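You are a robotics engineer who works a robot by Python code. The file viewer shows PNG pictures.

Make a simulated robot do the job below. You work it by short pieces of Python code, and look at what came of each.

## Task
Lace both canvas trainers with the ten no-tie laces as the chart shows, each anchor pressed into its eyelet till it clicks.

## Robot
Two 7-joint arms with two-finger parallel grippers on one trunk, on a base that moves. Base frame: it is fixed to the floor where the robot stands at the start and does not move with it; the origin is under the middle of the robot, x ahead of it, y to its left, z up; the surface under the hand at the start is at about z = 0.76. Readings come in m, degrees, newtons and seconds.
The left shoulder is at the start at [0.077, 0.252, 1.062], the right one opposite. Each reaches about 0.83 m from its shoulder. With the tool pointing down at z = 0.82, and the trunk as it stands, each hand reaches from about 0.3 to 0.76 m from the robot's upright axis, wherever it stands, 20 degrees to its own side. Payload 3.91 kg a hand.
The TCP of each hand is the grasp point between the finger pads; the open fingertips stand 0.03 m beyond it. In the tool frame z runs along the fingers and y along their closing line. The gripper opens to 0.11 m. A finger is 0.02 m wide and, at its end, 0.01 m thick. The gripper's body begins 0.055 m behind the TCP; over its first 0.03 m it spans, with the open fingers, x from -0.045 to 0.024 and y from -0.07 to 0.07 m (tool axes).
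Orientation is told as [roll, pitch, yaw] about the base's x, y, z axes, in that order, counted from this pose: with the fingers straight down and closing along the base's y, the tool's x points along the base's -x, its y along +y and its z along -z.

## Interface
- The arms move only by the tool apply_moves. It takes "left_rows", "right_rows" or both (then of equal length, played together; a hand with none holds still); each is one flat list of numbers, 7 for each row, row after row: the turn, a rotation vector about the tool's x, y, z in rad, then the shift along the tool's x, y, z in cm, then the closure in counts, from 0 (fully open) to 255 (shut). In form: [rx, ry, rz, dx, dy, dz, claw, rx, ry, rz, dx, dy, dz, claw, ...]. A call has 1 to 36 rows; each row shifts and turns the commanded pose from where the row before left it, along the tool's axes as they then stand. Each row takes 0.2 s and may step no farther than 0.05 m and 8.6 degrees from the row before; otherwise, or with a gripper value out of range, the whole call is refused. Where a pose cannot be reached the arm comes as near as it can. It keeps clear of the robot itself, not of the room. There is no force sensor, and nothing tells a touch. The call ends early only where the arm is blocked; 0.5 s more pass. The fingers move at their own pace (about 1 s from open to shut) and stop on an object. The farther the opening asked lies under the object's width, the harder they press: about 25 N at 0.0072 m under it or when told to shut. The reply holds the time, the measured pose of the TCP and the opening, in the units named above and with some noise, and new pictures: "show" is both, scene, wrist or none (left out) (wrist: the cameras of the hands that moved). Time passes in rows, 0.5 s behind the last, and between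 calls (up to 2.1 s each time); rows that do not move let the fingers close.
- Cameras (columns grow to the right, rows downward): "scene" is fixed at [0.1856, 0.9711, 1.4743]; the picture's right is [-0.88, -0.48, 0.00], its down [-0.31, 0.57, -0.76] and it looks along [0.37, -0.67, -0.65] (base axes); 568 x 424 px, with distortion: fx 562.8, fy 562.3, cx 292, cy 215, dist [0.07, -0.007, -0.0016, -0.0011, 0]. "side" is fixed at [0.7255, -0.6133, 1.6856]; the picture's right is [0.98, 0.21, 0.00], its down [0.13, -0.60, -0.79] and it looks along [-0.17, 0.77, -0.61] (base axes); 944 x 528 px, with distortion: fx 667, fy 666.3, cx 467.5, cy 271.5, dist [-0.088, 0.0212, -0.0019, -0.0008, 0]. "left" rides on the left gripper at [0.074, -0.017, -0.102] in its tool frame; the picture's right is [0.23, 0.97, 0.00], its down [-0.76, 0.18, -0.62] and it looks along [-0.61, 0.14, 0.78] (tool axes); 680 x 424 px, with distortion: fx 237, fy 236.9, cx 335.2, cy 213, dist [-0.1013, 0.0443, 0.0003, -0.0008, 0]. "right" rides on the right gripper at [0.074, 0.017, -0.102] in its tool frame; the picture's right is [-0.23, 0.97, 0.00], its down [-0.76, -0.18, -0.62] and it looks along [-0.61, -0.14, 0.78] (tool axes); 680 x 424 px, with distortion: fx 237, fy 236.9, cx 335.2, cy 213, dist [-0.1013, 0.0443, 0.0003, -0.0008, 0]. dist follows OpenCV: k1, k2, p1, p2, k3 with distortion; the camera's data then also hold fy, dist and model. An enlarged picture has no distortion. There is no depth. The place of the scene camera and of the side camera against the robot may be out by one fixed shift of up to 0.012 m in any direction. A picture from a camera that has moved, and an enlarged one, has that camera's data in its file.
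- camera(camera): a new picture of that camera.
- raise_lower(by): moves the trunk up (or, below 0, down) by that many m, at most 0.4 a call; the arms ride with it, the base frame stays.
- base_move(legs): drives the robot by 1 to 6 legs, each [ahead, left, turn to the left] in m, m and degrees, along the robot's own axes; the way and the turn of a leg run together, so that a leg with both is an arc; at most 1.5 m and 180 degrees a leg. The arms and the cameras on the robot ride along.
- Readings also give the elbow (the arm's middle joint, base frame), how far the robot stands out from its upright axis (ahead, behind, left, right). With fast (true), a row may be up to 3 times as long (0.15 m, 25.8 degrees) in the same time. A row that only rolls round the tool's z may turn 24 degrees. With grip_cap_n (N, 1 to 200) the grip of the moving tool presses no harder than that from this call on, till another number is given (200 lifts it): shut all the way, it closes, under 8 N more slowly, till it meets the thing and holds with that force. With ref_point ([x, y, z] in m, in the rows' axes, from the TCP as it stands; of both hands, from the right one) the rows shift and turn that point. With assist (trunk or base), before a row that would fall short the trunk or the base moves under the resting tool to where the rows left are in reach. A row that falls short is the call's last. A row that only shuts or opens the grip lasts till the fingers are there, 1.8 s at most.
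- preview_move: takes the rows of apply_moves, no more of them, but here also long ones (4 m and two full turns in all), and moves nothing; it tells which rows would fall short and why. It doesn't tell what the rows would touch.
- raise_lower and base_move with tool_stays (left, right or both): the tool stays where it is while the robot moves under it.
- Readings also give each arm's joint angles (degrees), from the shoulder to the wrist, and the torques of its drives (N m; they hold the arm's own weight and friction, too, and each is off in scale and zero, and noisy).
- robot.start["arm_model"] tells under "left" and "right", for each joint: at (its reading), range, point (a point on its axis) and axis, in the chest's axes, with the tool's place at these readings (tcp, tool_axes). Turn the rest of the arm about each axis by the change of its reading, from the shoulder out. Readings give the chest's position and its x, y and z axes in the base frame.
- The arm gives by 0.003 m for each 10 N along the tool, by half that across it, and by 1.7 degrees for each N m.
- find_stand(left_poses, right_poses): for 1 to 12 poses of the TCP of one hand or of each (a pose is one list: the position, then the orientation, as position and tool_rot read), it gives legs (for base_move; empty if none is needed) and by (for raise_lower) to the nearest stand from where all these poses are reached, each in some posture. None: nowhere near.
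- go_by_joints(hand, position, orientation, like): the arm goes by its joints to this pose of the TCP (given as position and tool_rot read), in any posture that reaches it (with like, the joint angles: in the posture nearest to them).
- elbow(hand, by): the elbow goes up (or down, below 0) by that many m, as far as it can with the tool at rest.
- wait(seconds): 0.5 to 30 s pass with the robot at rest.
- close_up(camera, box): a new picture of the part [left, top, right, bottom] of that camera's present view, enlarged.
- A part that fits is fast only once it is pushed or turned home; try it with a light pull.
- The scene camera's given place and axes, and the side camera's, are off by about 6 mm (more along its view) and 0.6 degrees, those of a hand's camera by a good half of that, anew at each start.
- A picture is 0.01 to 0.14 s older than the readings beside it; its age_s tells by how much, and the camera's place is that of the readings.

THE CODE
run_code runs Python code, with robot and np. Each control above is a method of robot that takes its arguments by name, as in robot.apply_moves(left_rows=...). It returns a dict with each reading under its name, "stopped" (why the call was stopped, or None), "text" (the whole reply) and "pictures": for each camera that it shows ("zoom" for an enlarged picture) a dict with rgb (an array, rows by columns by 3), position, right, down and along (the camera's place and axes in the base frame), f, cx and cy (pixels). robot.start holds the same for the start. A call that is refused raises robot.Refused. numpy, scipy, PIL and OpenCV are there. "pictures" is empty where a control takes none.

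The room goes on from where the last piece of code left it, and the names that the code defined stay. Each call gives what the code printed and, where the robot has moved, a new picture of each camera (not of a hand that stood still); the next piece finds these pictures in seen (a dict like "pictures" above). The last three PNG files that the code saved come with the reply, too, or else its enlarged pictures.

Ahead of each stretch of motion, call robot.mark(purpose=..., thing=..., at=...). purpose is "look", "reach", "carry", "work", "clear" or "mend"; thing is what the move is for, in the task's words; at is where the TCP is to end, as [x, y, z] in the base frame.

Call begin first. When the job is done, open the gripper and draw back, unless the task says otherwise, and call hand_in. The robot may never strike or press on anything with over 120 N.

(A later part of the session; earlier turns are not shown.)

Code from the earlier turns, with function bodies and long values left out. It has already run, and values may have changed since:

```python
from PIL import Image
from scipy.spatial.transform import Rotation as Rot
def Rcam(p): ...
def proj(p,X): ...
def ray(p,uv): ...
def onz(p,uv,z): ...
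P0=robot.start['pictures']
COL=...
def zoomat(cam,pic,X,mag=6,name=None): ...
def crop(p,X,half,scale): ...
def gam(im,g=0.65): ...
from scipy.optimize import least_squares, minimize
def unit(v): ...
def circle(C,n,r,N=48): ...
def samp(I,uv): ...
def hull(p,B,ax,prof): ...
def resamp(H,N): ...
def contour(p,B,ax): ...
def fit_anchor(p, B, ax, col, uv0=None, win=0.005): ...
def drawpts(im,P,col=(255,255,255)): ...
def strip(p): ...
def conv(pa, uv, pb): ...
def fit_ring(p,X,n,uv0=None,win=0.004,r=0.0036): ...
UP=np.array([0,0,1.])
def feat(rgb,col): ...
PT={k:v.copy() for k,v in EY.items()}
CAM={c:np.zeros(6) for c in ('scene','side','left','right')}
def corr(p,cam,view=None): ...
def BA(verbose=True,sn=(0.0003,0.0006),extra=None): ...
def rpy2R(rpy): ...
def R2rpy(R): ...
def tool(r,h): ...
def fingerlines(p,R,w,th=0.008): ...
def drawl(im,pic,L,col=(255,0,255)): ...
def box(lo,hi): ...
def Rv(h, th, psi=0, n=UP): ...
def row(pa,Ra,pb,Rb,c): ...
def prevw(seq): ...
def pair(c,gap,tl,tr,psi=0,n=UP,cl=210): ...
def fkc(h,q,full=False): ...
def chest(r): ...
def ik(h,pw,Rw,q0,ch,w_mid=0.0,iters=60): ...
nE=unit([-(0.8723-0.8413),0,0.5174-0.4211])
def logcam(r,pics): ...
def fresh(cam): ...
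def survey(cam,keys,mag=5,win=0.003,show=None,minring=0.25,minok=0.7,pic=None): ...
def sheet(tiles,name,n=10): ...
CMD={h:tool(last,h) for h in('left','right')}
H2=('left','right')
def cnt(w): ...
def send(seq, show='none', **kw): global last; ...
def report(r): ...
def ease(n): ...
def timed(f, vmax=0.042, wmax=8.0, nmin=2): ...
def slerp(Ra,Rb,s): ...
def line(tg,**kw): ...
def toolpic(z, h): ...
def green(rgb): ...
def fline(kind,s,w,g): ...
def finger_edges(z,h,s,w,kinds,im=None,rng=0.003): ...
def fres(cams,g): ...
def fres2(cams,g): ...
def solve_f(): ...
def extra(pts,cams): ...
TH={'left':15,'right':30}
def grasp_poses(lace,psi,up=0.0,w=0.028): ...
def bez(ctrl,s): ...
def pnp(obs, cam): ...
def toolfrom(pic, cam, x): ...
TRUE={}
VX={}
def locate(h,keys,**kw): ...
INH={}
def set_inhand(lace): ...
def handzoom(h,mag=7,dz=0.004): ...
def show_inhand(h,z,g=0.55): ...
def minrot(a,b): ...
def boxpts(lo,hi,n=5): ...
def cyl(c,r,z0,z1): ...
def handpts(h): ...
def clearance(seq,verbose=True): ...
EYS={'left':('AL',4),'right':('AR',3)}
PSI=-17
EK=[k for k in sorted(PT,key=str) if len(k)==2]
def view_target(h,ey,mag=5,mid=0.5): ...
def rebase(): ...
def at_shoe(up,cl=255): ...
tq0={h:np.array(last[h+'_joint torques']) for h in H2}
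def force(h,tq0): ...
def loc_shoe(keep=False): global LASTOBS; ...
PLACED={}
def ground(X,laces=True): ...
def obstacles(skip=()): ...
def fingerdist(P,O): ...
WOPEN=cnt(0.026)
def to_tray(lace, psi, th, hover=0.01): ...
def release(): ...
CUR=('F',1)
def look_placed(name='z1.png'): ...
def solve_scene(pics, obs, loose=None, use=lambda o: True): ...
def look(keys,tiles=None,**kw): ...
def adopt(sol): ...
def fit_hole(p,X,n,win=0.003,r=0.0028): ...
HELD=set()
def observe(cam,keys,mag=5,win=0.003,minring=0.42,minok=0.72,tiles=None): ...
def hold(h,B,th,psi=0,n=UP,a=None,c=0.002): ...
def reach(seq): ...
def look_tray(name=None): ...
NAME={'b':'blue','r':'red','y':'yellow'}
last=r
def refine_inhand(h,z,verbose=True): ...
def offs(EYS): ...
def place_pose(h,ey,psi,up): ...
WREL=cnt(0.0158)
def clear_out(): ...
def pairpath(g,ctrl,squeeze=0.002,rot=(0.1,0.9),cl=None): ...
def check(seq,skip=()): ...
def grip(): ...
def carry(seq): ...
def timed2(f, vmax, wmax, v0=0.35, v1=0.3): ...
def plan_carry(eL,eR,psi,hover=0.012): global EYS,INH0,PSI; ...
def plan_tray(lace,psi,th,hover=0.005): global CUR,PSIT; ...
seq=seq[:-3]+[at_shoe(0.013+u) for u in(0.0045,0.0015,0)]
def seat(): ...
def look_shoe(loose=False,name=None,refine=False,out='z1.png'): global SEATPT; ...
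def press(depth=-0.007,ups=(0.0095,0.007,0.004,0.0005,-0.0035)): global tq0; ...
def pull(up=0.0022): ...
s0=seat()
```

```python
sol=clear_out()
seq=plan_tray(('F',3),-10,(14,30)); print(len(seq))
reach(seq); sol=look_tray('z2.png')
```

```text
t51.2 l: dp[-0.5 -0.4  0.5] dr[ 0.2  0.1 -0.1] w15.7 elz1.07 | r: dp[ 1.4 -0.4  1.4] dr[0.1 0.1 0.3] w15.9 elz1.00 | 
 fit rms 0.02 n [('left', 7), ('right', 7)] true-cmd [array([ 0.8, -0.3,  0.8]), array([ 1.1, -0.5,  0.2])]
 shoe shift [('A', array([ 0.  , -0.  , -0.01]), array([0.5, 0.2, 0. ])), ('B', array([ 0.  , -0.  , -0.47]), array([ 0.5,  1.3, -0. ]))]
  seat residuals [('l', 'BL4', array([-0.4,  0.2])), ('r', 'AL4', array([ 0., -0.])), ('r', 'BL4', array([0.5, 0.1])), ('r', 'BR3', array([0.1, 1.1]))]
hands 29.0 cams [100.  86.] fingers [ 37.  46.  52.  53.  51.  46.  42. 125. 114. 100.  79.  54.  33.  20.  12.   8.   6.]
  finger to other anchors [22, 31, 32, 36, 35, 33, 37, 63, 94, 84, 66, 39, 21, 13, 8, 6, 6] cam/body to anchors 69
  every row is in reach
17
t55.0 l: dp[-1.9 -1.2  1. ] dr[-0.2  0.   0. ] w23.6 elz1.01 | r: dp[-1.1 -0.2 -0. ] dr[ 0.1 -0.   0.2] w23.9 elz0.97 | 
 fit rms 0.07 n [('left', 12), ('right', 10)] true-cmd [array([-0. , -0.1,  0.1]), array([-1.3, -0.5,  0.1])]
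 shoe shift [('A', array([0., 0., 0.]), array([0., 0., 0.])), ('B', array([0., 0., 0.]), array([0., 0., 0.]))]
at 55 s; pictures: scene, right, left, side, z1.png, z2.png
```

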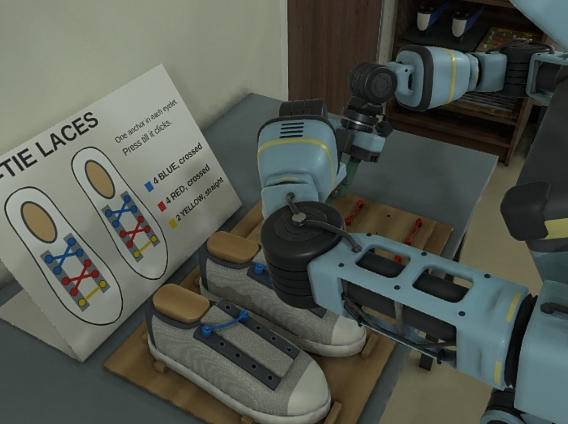

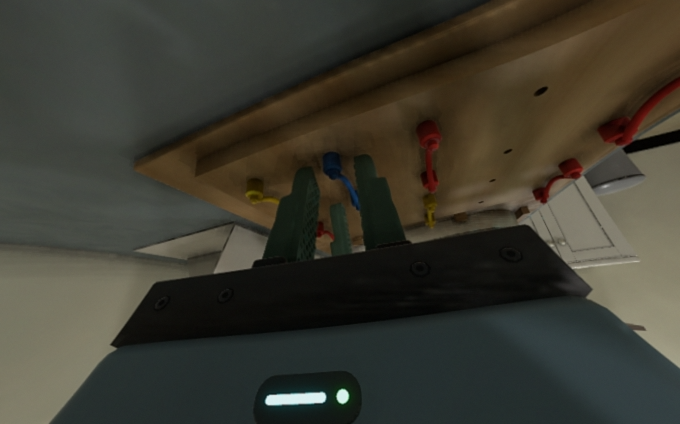

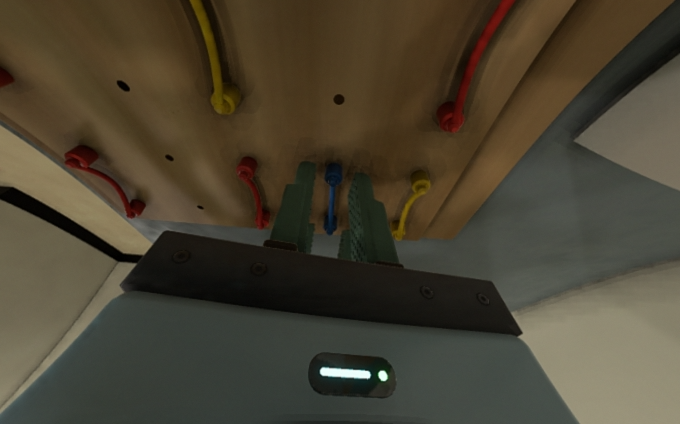

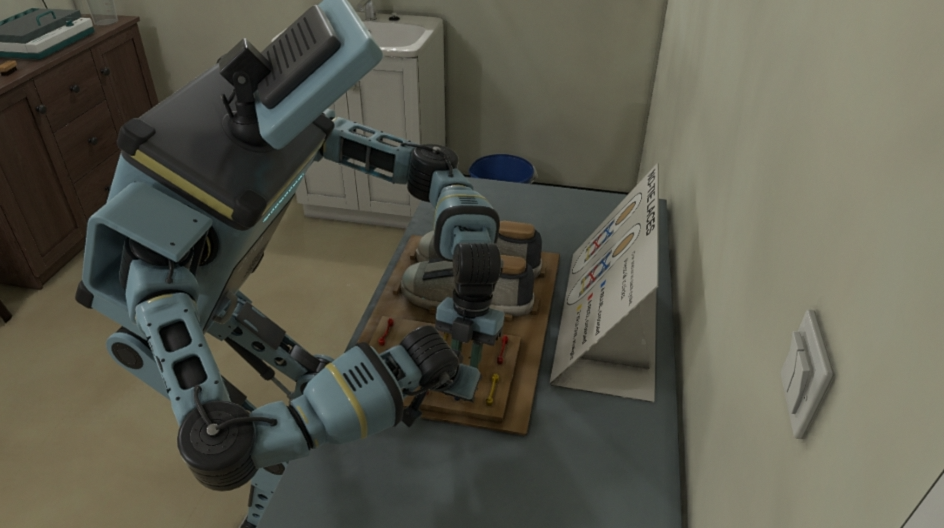

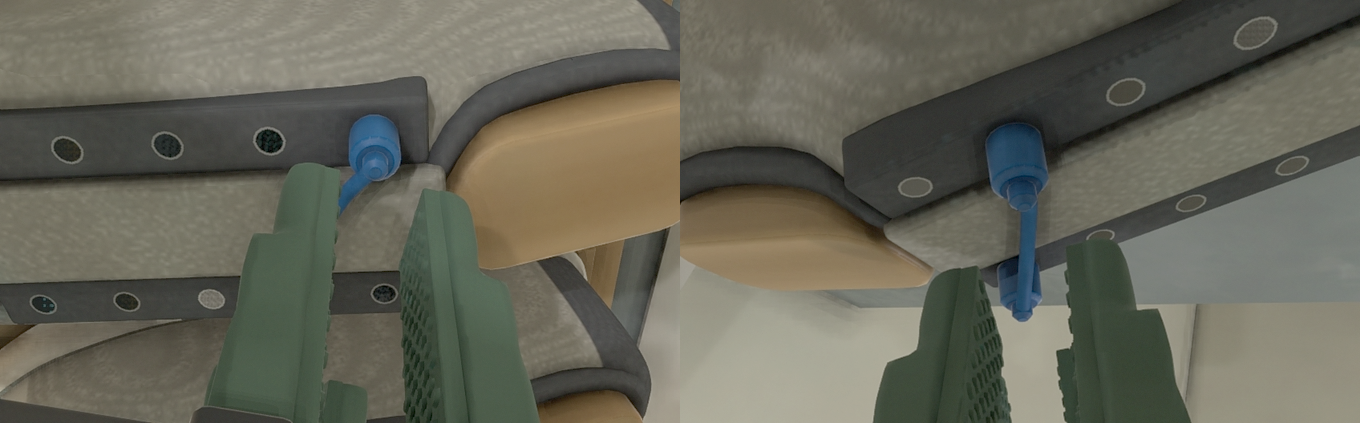

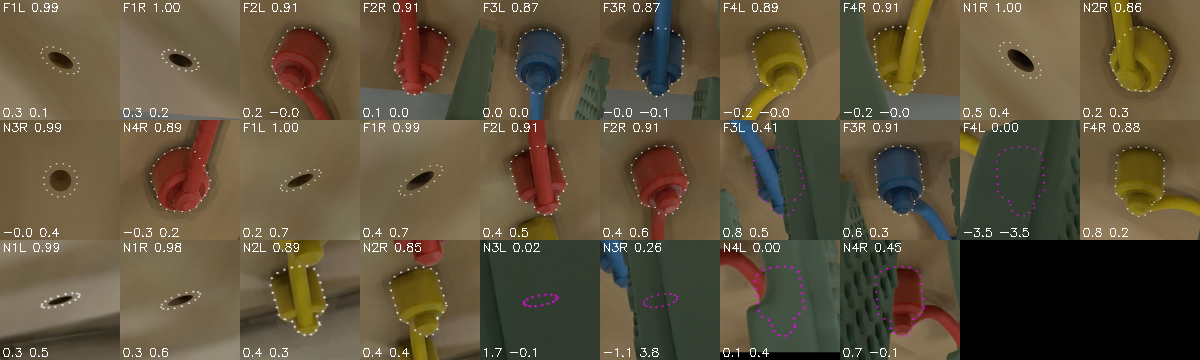

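```python
def rebase(k=1.0):
    for h in H2:
        t=np.array([0,0,0.033]); d=TRUE[h][0]+TRUE[h][1]@t-CMD[h][1]@t-CMD[h][0]; CMD[h]=(CMD[h][0]+k*d,CMD[h][1])
def grip():
    rebase(0.8); g=grasp_poses(CUR,PSIT,up=-0.0002,w=0.020)
    seq=line(g,vmax=0.006,nmin=2)+[{h:g[h][:2]+(255,) for h in H2}]
    r=send(seq); assert not r['stopped']
    for e in 'LR': HELD.add(CUR+(e,))
    sol=look_tray(); set_inhand(CUR); rebase()
    st=[round(float((0.0295-INH[h][0][2])/INH[h][1][2]*1000),1) for h in H2]
    lc=[round(float((np.array([0.01,0,0.0295])-INH[h][0])@INH[h][1]*1000),1) for h in H2]
    print('  low corner above underside',lc,'contact begins at',st)
    ims=[show_inhand(h,handzoom(h)) for h in H2]; Image.fromarray(np.hstack(ims)).save('z3.png')
    return max(st)<6.6 and min(lc)>0.6 and all(0.009<r[h+'_width']<0.0125 for h in H2) and sol['rms']<0.3
ok=grip()
if ok:
    seq=plan_carry(('BL',3),('BR',4),17,hover=0.013); carry(seq); sol=look_shoe(name='z2.png',refine=True)
```

```text
t56.1 l: dp[ 1.3 -2.   1.6] dr[-0.2  0.   0. ] w11.2 elz1.01 | r: dp[1.7 0.8 0.6] dr[ 0.1 -0.   0.2] w11.0 elz0.97 | 
 fit rms 0.07 n [('left', 10), ('right', 9)] true-cmd [array([ 0.6, -0.8,  0.8]), array([ 0.2,  0.4, -0.2])]
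 shoe shift [('A', array([0., 0., 0.]), array([0., 0., 0.])), ('B', array([0., 0., 0.]), array([0., 0., 0.]))]
left anchor in tool [ 3.5068 -0.6483 34.3301] [-0.2453 -0.0018 -0.9694]
right anchor in tool [ 7.0473  0.1433 33.569 ] [-0.5013 -0.0001 -0.8653]
  low corner above underside [3.1, 2.0] contact begins at [5.0, 4.7]
hands 29.0 cams [106.  82.] fingers [  5.  14.  31.  57.  88. 111. 128. 140.  90.  64.  67.  70.  69.  63.  52.  38.  28.  20.  17.  15.]
  finger to other anchors [33, 37, 43, 59, 84, 101, 104, 78, 57, 49, 54, 53, 51, 46, 36, 25, 17, 11, 9, 8] cam/body to anchors 64
  every row is in reach
  pins: over ground [-5, 4, 21, 48, 78, 101, 118, 131, 141, 56, 59, 61, 59, 53, 42, 28, 17, 10, 6, 5] to anchors [52, 51, 53, 64, 84, 99, 112, 82, 56, 39, 47, 43, 42, 35, 36, 25, 20, 19, 19, 19]
  at seat: finger to neighbours [3.6, 3.6] opened [1.1, 1.1]
t60.5 l: dp[ 0.   0.3 -1.4] dr[0.2 0.4 0.1] w11.1 elz1.05 | r: dp[-0.5 -0.9  0.9] dr[ 0.1 -0.  -0. ] w10.9 elz1.03 | 
 fit rms 0.16 n [('left', 8), ('right', 7)] true-cmd [array([ 0.5, -0. , -2.5]), array([ 0.4, -1.1, -0.1])]
 shoe shift [('A', array([ 0., -0., -0.]), array([ 0.,  0., -0.])), ('B', array([-0.01, -0.01, -0.02]), array([ 0.4,  0.1, -0. ]))]
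  inhand left edges 36 shift [-0.2 -0.2  0. ] tilts [-1.3 -0.8] at [ 3.2 -0.3 34.4]
  inhand right edges 44 shift [-0.1  0.2  0. ] tilts [-0.9  1.2] at [ 6.8  0.3 33.6]
  left: head vs eyelet  along -1.2 across -0.5 up 10.6 | pin tip along -1.3 across -0.6 tilt 1.7
  right: head vs eyelet  along -0.3 across -1.0 up 12.9 | pin tip along -0.5 across -1.0 tilt 1.4
at 61 s; pictures: scene, right, left, side, z3.png, z2.png, z1.png
```

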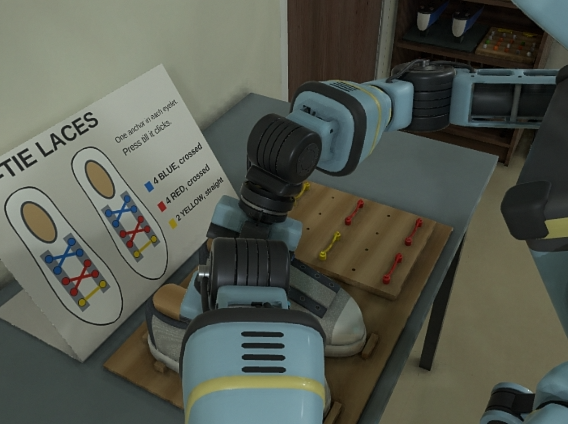

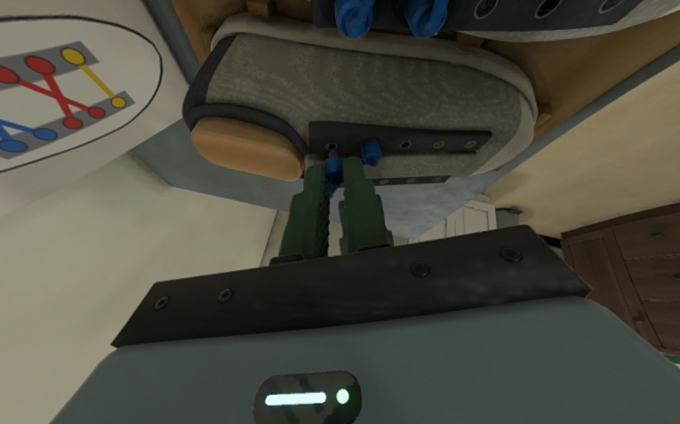

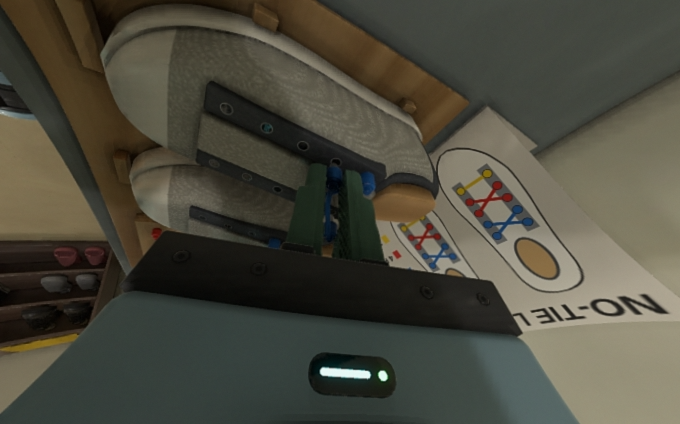

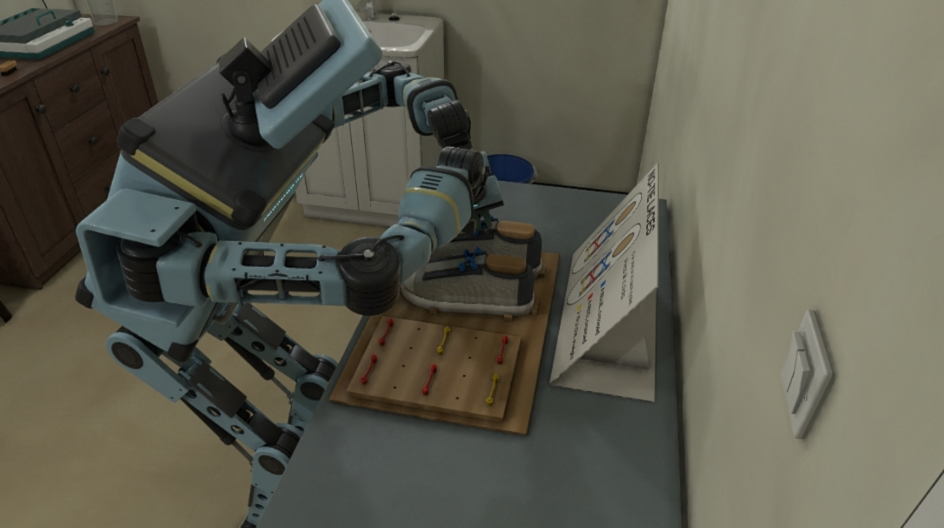

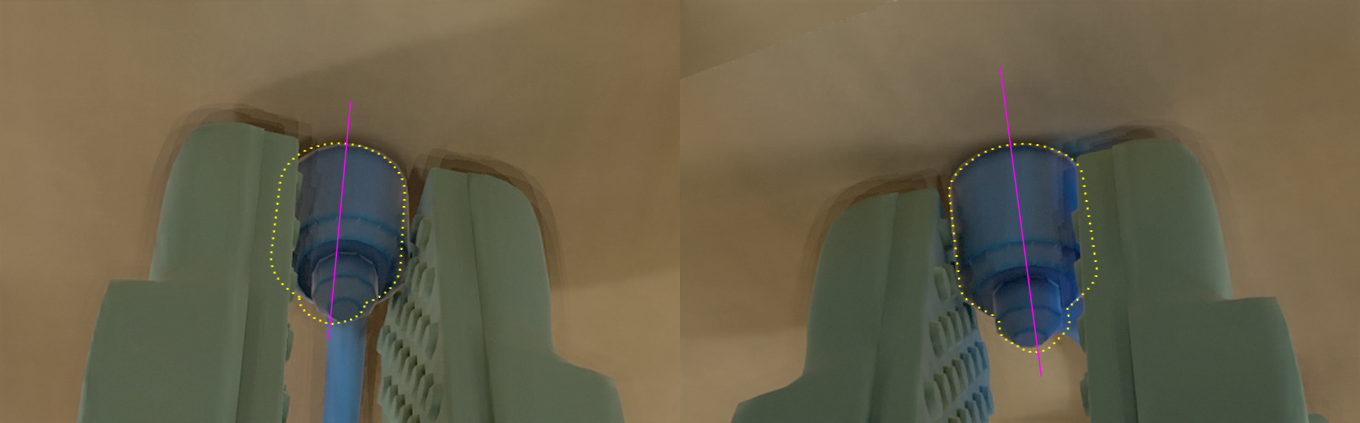

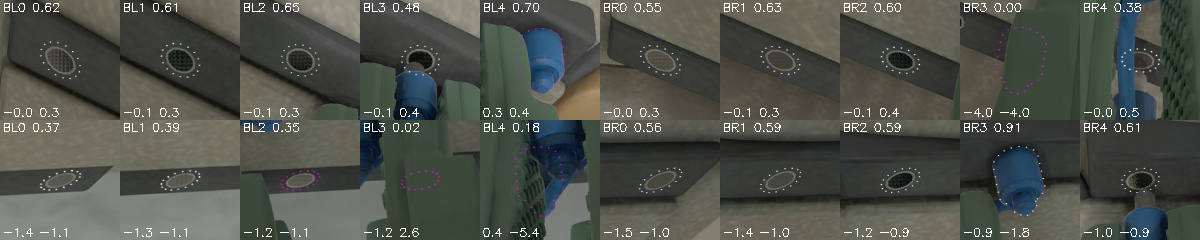

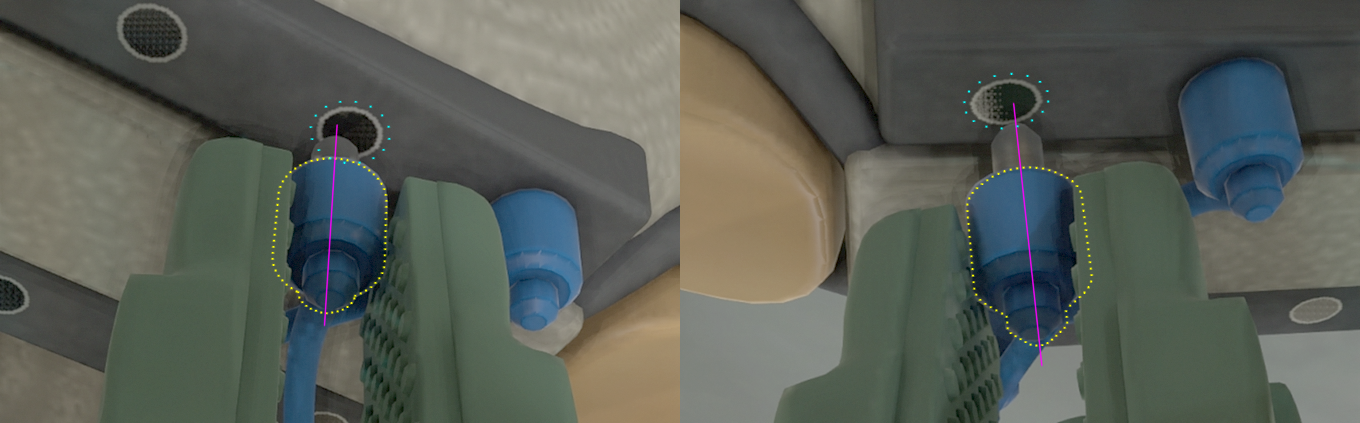

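```python
def press_and_pull():
    sol=press(ups=(0.0102,0.0075,0.004,0.0005,-0.0035)); s0=seat()
    if max(s0)<0.4:
        sol=pull(0.0018); s1=seat(); print('  seat pressed',np.round(s0,1),'pulled',np.round(s1,1))
        return max(np.array(s1)-s0)<0.7
    print('  NOT FLUSH',s0); return False
ok=press_and_pull(); print(ok)
```

```text
t62.1 l: dp[-2.9  1.1  6.3] dr[-0.   0.1 -0.1] w11.1 elz1.05 | r: dp[-3.6  1.1  5.6] dr[ 0.4 -0.2  0.2] w10.9 elz1.03 | 
  force [array([  2.7,  -0.7, -10.3]), array([-0.4,  1.7, -9.9])]
 fit rms 0.24 n [('left', 6), ('right', 6)] true-cmd [array([-2.1, -0. ,  5.8]), array([-2.7,  0.5,  4.8])]
 shoe shift [('A', array([ 0.  , -0.  , -0.18]), array([0. , 0.6, 0. ])), ('B', array([0.02, 0.1 , 0.08]), array([-0.1, -0.3, -0.1]))]
  inhand left edges 44 shift [-0.1 -0.2  0. ] tilts [-1.3  0.5] at [ 3.3 -0.1 34.4]
  inhand right edges 52 shift [-0.2  0.1  0.1] tilts [-1.9 -0. ] at [ 6.7  0.1 33.8]
  left: head vs eyelet  along 0.0 across 0.4 up -0.8 | pin tip along 0.1 across 0.2 tilt 1.3
  right: head vs eyelet  along -0.7 across 1.1 up -1.4 | pin tip along -0.7 across 1.4 tilt 2.2
t63.0 l: dp[0.6 1.3 1.3] dr[0.2 0.4 0. ] w11.1 elz1.05 | r: dp[-0.4  1.  -0.9] dr[-0.1  0.2  0. ] w10.9 elz1.03 | 
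  force [array([1.1, 0.8, 6. ]), array([1.4, 0.1, 4.4])]
 fit rms 0.21 n [('left', 6), ('right', 6)] true-cmd [array([ 0.6,  1. , -0.2]), array([ 0.3,  1.3, -0.9])]
 shoe shift [('A', array([ 0.  ,  0.  , -0.18]), array([-0.5,  0.5,  0. ])), ('B', array([0.08, 0.49, 0.02]), array([-0.4,  0.8,  2.2]))]
  left: head vs eyelet  along -0.1 across 0.4 up -0.6 | pin tip along -0.0 across 0.3 tilt 1.0
  right: head vs eyelet  along -0.3 across 0.5 up -0.9 | pin tip along -0.4 across 0.7 tilt 1.9
  seat pressed [-0.8 -1.4] pulled [-0.6 -0.9]
True
at 63 s; pictures: scene, right, left, side, z2.png, z3.png
```

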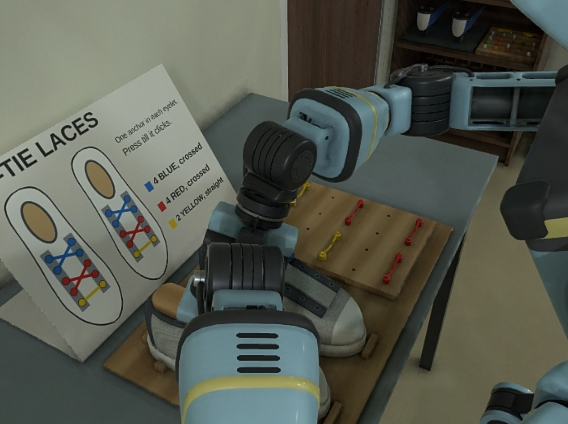

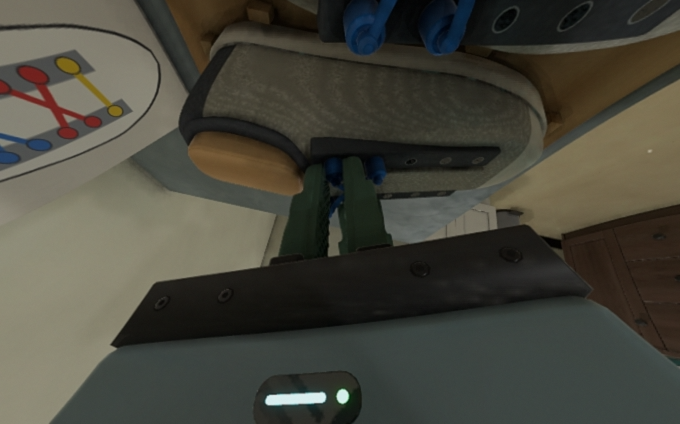

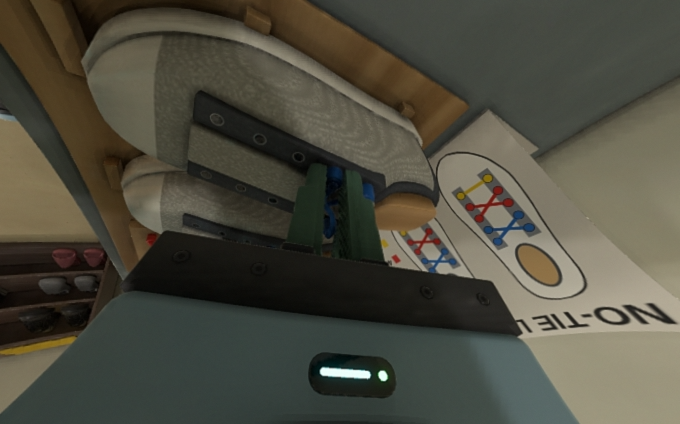

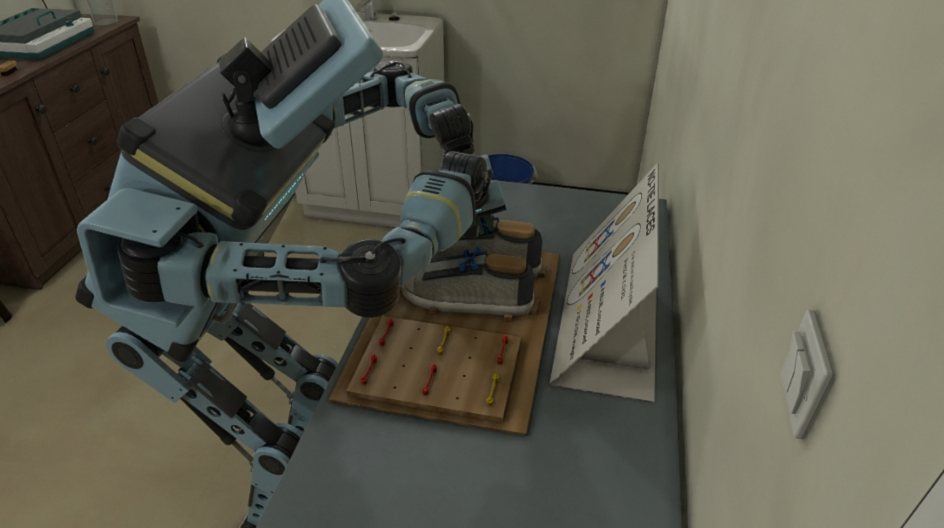

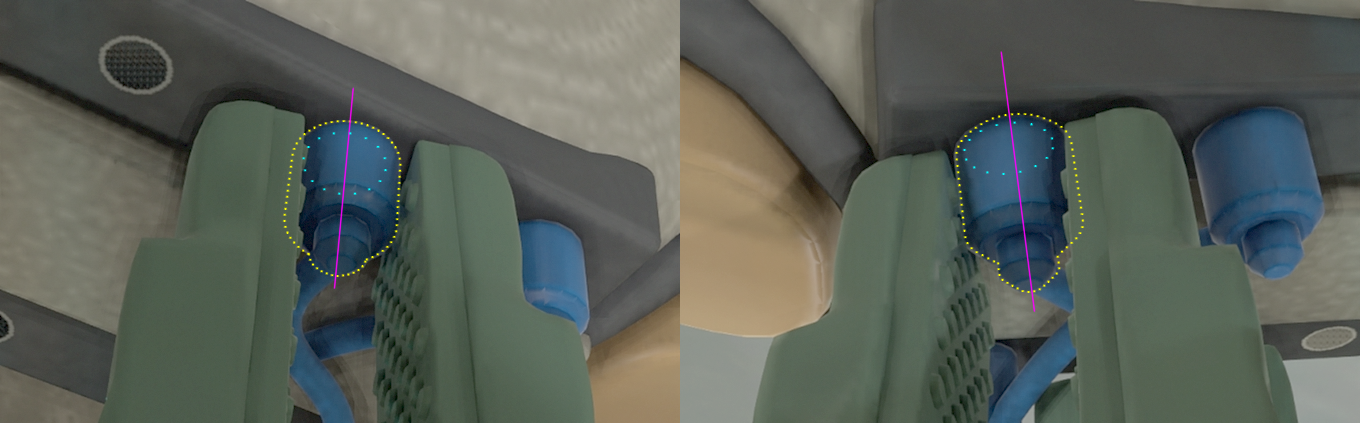

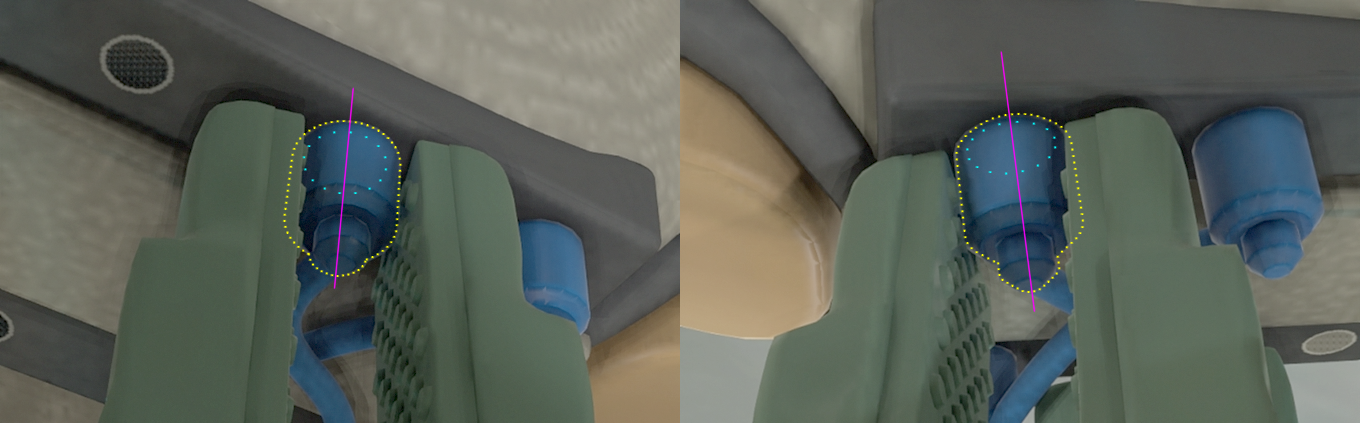

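```python
def clear_out(lift=0.0):
    a=dict(CMD); seq=[]
    if lift>0.0006:
        a={h:(a[h][0]-nE*(lift+0.0005),a[h][1]) for h in H2}; seq.append({h:a[h]+(255,) for h in H2})
    seq+=[{h:(a[h][0],a[h][1],WREL) for h in H2}]+[{h:(a[h][0]+nE*u,a[h][1],WREL) for h in H2} for u in(0.005,0.014,0.025)]
    robot.mark(purpose='clear',thing=NAME[COL[CUR]]+' lace',at=list(map(float,seq[-1]['left'][0])))
    r=send(seq); assert not r['stopped']
    for h in H2: PLACED[EYS[h]]=COL[CUR]
    sh=EYS['left'][0][0]
    KL=[k for k in EK if k[0][0]==sh or (sh=='A' and k[0]=='BR')]; KR=[k for k in EK if k[0][0]==sh or (sh=='B' and k[0]=='AL')]
    pics,obs=look({'left':KL,'right':KR},None,win=0.004,minring=0.36); sol=solve_scene(pics,obs,use=lambda o:o['key'] not in EYS.values()); adopt(sol)
    print('  seat residuals',[(o['cam'][0],''.join(map(str,o['key'])),rr.round(1).tolist()) for o,rr in zip(obs,sol['res']) if o['kind']=='anchor'])
    look_placed()
    return sol
def lifted(sol):
    sh=EYS['left'][0][0]; return float(np.mean([(sol['move'][sh](PT[k])-PT[k])@nE for k in EYS.values()]))
PULLSOL=[None]
def press_and_pull():
    sol=press(ups=(0.0102,0.0075,0.004,0.0005,-0.0035)); s0=seat()
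    if max(s0)<0.4:
        sol=pull(0.0015); s1=seat(); PULLSOL[0]=sol; print('  seat pressed',np.round(s0,1),'pulled',np.round(s1,1),'shoe lifted %.1f'%(lifted(sol)*1000))
        return max(np.array(s1)-s0)<0.7
    print('  NOT FLUSH',s0); return False
sol=clear_out(0.002)
seq=plan_tray(('N',0),10,(14,30)); print(len(seq))
reach(seq); sol=look_tray('z2.png')
```

```text
t64.6 l: dp[-1.7  1.   3.7] dr[-0.4  0.1 -0. ] w15.9 elz1.06 | r: dp[-0.9  0.6 -2.1] dr[-0.1  0.2  0.1] w15.8 elz1.04 | 
 fit rms 0.21 n [('left', 7), ('right', 6)] true-cmd [array([-0.5,  1.2,  2.4]), array([ 0.7,  1.7, -0.8])]
 shoe shift [('A', array([-0.,  0., -0.]), array([ 0., -0., -0.])), ('B', array([0.  , 0.  , 0.09]), array([-0.5,  1.4, -0. ]))]
  seat residuals [('l', 'BL3', [-0.6, 0.3]), ('l', 'BL4', [-0.7, 0.0]), ('l', 'BR4', [-0.1, 0.3]), ('r', 'BR3', [-0.3, 0.8]), ('r', 'BR4', [0.4, 0.6])]
hands 31.0 cams [69. 71.] fingers [ 35.  46.  58.  66.  72.  77.  74. 116.  88.  57.  34.  20.  12.   8.   6.]
  finger to other anchors [19, 35, 39, 51, 54, 67, 76, 94, 72, 42, 22, 13, 8, 6, 6] cam/body to anchors 58
  every row is in reach
15
t68.1 l: dp[-2.4  1.2  1.1] dr[-0.1  0.4  0.1] w23.6 elz1.01 | r: dp[-0.9  1.5  1.3] dr[ 0.1 -0.2 -0.1] w23.8 elz0.95 | 
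 fit rms 0.08 n [('left', 5), ('right', 9)] true-cmd [array([-1.3,  1.1,  1.1]), array([-0.7,  1.5, -0.1])]
 shoe shift [('A', array([0., 0., 0.]), array([0., 0., 0.])), ('B', array([0., 0., 0.]), array([0., 0., 0.]))]
at 68 s; pictures: scene, right, left, side, z1.png, z2.png
```

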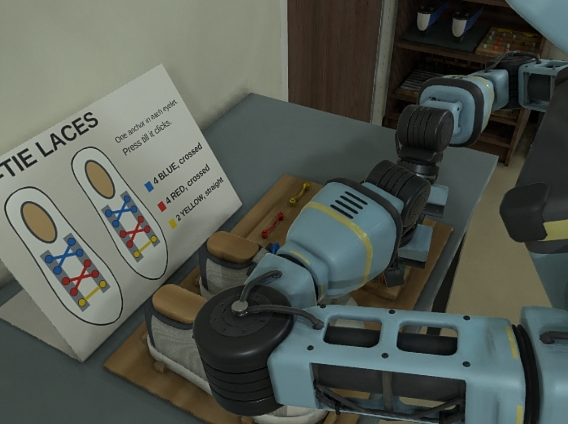

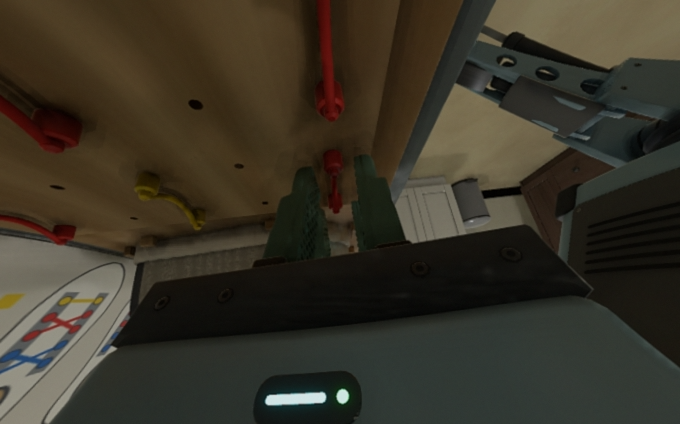

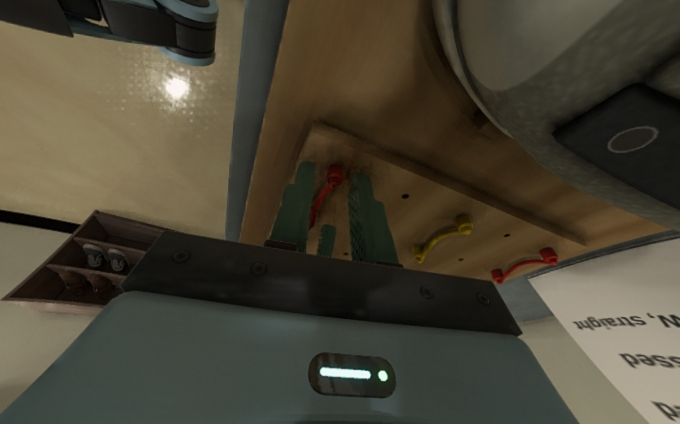

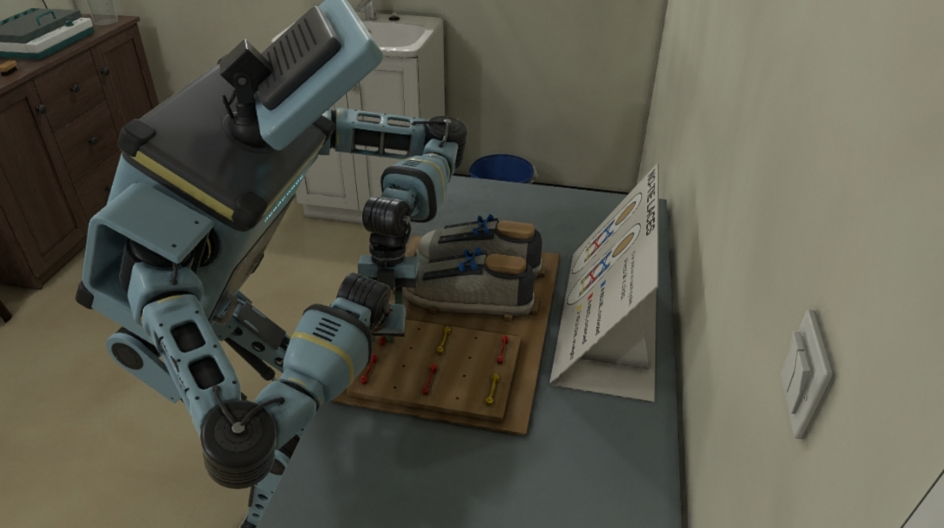

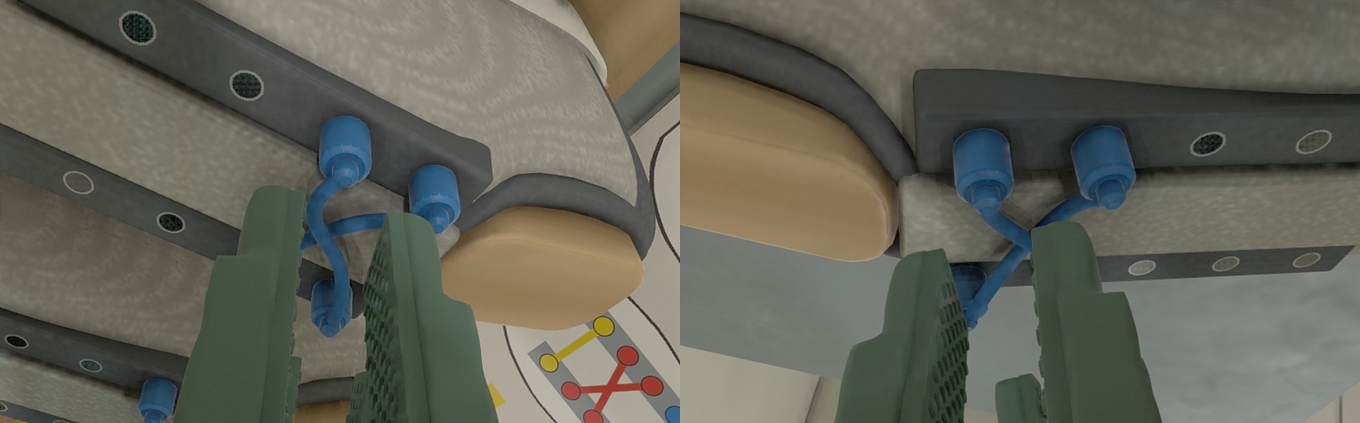

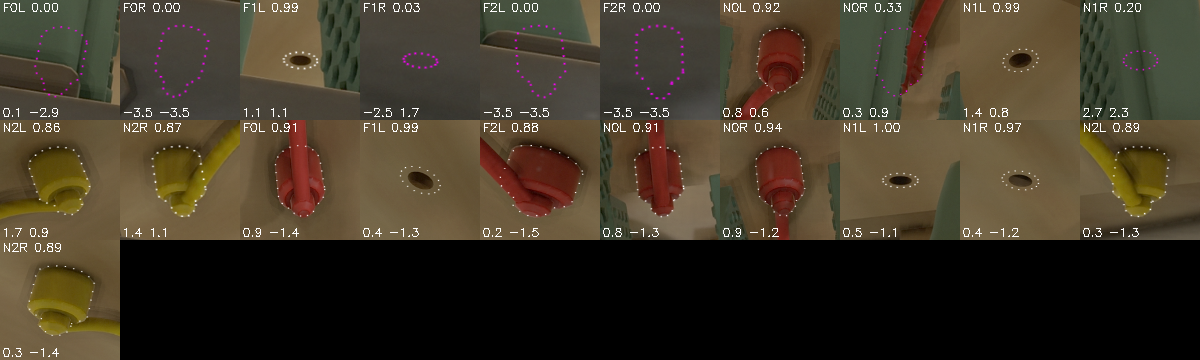

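```python
import inspect
_old_solve=solve_scene
def solve_scene(pics,obs,loose=None,use=lambda o:True):
    O=[o for o in obs if use(o)]
    cen={s:np.mean([PT[k] for k in EK if k[0][0]==s],0) for s in 'AB'}
    def prep(O):
        return dict(Rs=np.array([Rcam(o['pic']) for o in O]),Ps=np.array([o['pic']['position'] for o in O]),
         nn=np.array([(lambda v:v[:2]/v[2])(Rcam(o['pic'])@ray(o['pic'],o['uv'])) for o in O]),X=np.array([PT[o['key']] for o in O]),
         ic=np.array([H2.index(o['cam']) for o in O]),ish=np.array([2 if len(o['key'])==3 else 'AB'.index(o['key'][0][0]) for o in O]))
    C=np.array([cen['A'],cen['B'],[0,0,0]]); CM=np.array([CAM[h] for h in H2])
    def r0(x,D):
        sh=np.vstack([x[12:].reshape(2,6),np.zeros(6)])[D['ish']]; c0=C[D['ish']]
        X=c0+Rot.from_rotvec(sh[:,:3]).apply(D['X']-c0)+sh[:,3:]
        d=(CM+x[:12].reshape(2,6))[D['ic']]; c=np.einsum('nij,nj->ni',D['Rs'],X-D['Ps'])-d[:,3:]; c=Rot.from_rotvec(d[:,:3]).inv().apply(c)
        return (c[:,:2]-D['nn']*c[:,2:])/np.sqrt(1+(D['nn']**2).sum(1))[:,None]**0.5
    D=prep(O); sg=np.array([0.00008 if o['kind']=='ring' else (0.00045 if len(o['key'])==2 else 0.00022) for o in O])
    pr=[[0.0012]*3+[0.0007]*3]*2+[([0.03]*3+[0.004]*3) if s==loose else [0.0008,0.0005,0.006,0.001,0.001,0.0001] for s in 'AB']
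    pr=np.concatenate(pr)
    def f(x):
        r=(r0(x,D)/sg[:,None]).ravel(); r=r/(1+(r/2.5)**2)**0.25
        return np.r_[r,x/pr]
    x=least_squares(f,np.zeros(24),x_scale=0.001).x
    out=dict(x=x,rms=np.sqrt((r0(x,D)**2).mean())*1000,res=r0(x,prep(obs))*1000,obs=obs,cen=cen)
    for i,h in enumerate(H2): TRUE[h]=toolfrom(pics[h],h,x[6*i:6*i+6]); VX[h]=x[6*i:6*i+6]
    out['move']={s:(lambda X,s=s,d=x[12+6*i:18+6*i]:cen[s]+Rot.from_rotvec(d[:3]).apply(X-cen[s])+d[3:]) for i,s in enumerate('AB')}
    print(' fit rms %.2f n'%out['rms'],[sum(o['cam']==h for o in O) for h in H2],'true-cmd',[((TRUE[h][0]-CMD[h][0])*1000).round(1).tolist() for h in H2],
      [(s,np.degrees(x[12+6*i:15+6*i]).round(1).tolist(),(x[15+6*i:18+6*i]*1000).round(1).tolist()) for i,s in enumerate('AB') if (D['ish']==i).any()])
    return out
ok=grip()
if ok:
    seq=plan_carry(('AL',2),('AR',1),-17,hover=0.013); carry(seq); sol=look_shoe(name='z2.png',refine=True)
```

```text
t69.2 l: dp[0.4 0.9 1.6] dr[-0.1  0.5  0.1] w11.2 elz1.01 | r: dp[-1.2 -0.4 -0. ] dr[ 0.1 -0.2 -0.2] w10.9 elz0.95 | 
 fit rms 0.53 n [4, 7] true-cmd [[0.9, 0.5, 0.5], [0.0, -0.1, 0.4]] []
left anchor in tool [ 2.3854 -0.7172 34.3104] [-0.242  -0.0071 -0.9702]
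right anchor in tool [ 6.8602  0.1517 34.3376] [-0.5014 -0.0035 -0.8652]
  low corner above underside [2.8, 2.6] contact begins at [5.0, 5.6]
at 70 s; pictures: scene, right, left, side, z3.png
```

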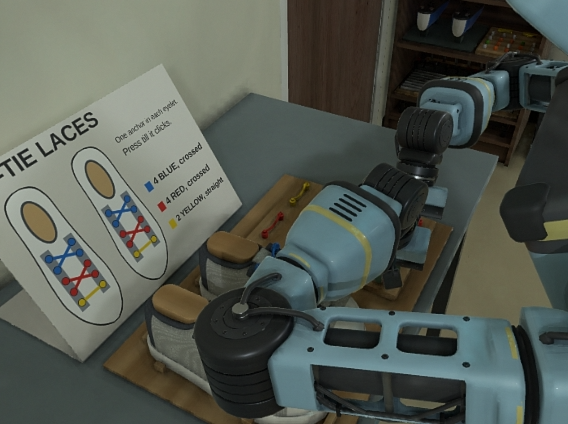

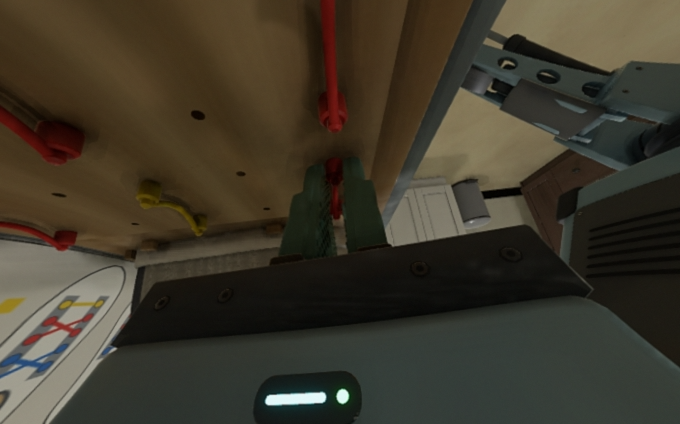

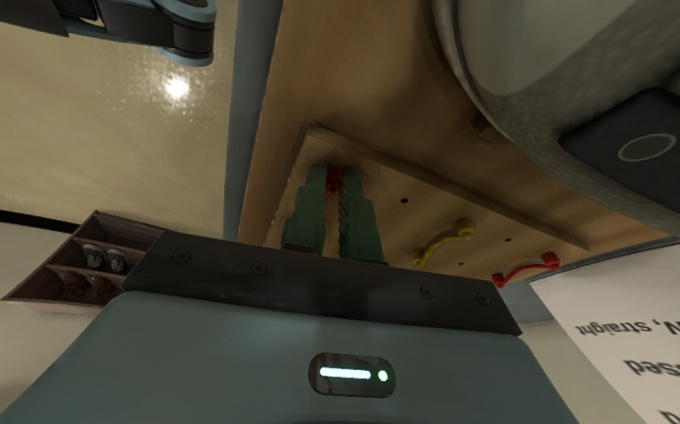

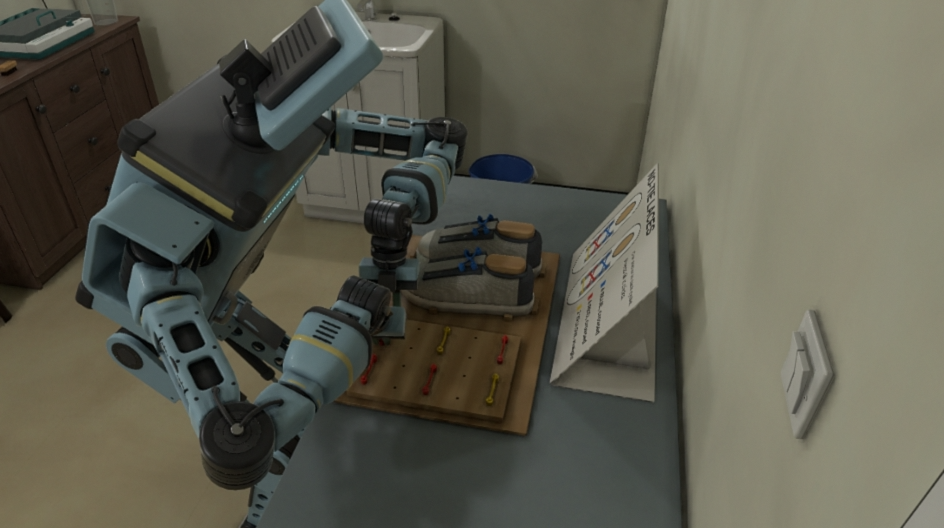

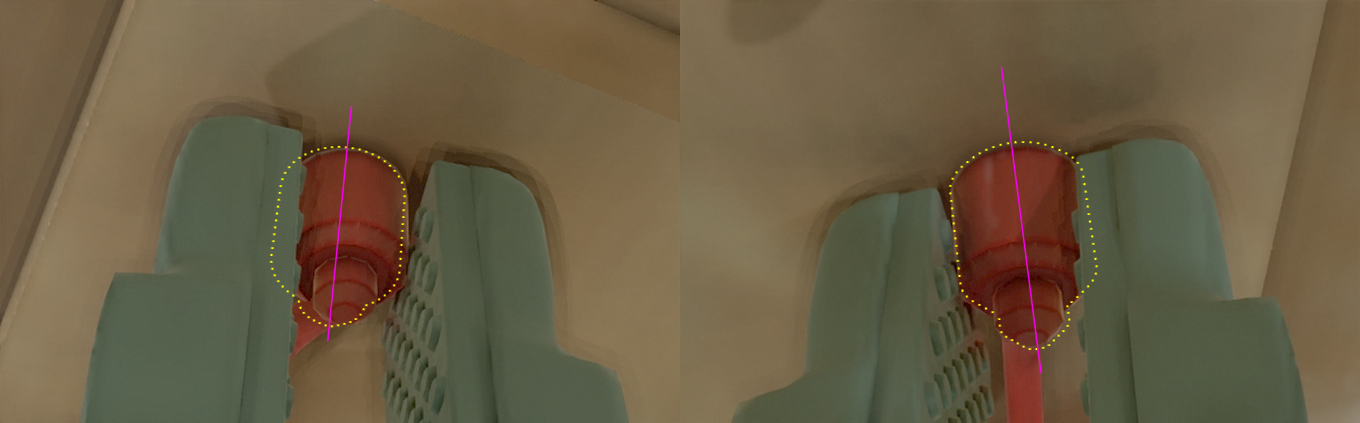

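```python
def grip():
    rebase(0.8); g=grasp_poses(CUR,PSIT,up=-0.0006,w=0.020)
    seq=line(g,vmax=0.006,nmin=2)+[{h:g[h][:2]+(255,) for h in H2}]
    r=send(seq); assert not r['stopped']
    for e in 'LR': HELD.add(CUR+(e,))
    sol=look_tray(); set_inhand(CUR); rebase()
    st=[round(float((0.0295-INH[h][0][2])/INH[h][1][2]*1000),1) for h in H2]
    lc=[round(float((np.array([0.01,0,0.0295])-INH[h][0])@INH[h][1]*1000),1) for h in H2]
    print('  low corner above underside',lc,'contact begins at',st)
    ims=[show_inhand(h,handzoom(h)) for h in H2]; Image.fromarray(np.hstack(ims)).save('z3.png')
    return max(st)<6.6 and min(lc)>0.6 and all(0.009<r[h+'_width']<0.0125 for h in H2) and np.median(np.abs(sol['res']))<0.2
seq=plan_carry(('AL',2),('AR',1),-17,hover=0.013); carry(seq); sol=look_shoe(name='z2.png',refine=True)
```

```text
hands 31.0 cams [68. 70.] fingers [  5.  14.  31.  57.  92. 120. 134.  86.  83.  73.  55.  38.  28.  20.  17.  15.]
  finger to other anchors [28, 33, 42, 60, 92, 109, 96, 83, 71, 61, 40, 22, 14, 9, 7, 6] cam/body to anchors 57
  every row is in reach
  pins: over ground [-5, 4, 20, 47, 82, 111, 127, 78, 74, 63, 45, 28, 17, 10, 6, 5] to anchors [42, 42, 43, 58, 88, 123, 106, 90, 74, 60, 41, 26, 20, 19, 19, 19]
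  at seat: finger to neighbours [3.5, 27.6] opened [1.1, 25.2]
t73.2 l: dp[-0.2  0.6  0.4] dr[ 0.1  0.4 -0. ] w11.2 elz1.05 | r: dp[ 0.1  0.4 -1.3] dr[ 0.4  0.2 -0. ] w10.8 elz0.99 | 
 fit rms 0.18 n [11, 6] true-cmd [[0.3, 0.6, -0.2], [0.1, 0.8, -1.1]] [('A', [-0.0, 0.0, -0.1], [-0.5, 1.0, -0.0]), ('B', [-0.0, 0.0, 0.0], [-0.3, 0.1, 0.0])]
  inhand left edges 43 shift [-0.2 -0.4  0.1] tilts [-2.8 -0.8] at [ 1.9 -0.5 34.5]
  inhand right edges 53 shift [-0.3  0.3 -0. ] tilts [-1.2 -1. ] at [ 6.5  0.1 34.4]
  left: head vs eyelet  along -0.2 across -0.8 up 12.5 | pin tip along -0.4 across -1.0 tilt 3.0
  right: head vs eyelet  along 0.2 across 0.2 up 11.9 | pin tip along 0.3 across 0.4 tilt 1.6
at 73 s; pictures: scene, right, left, side, z2.png, z1.png
```

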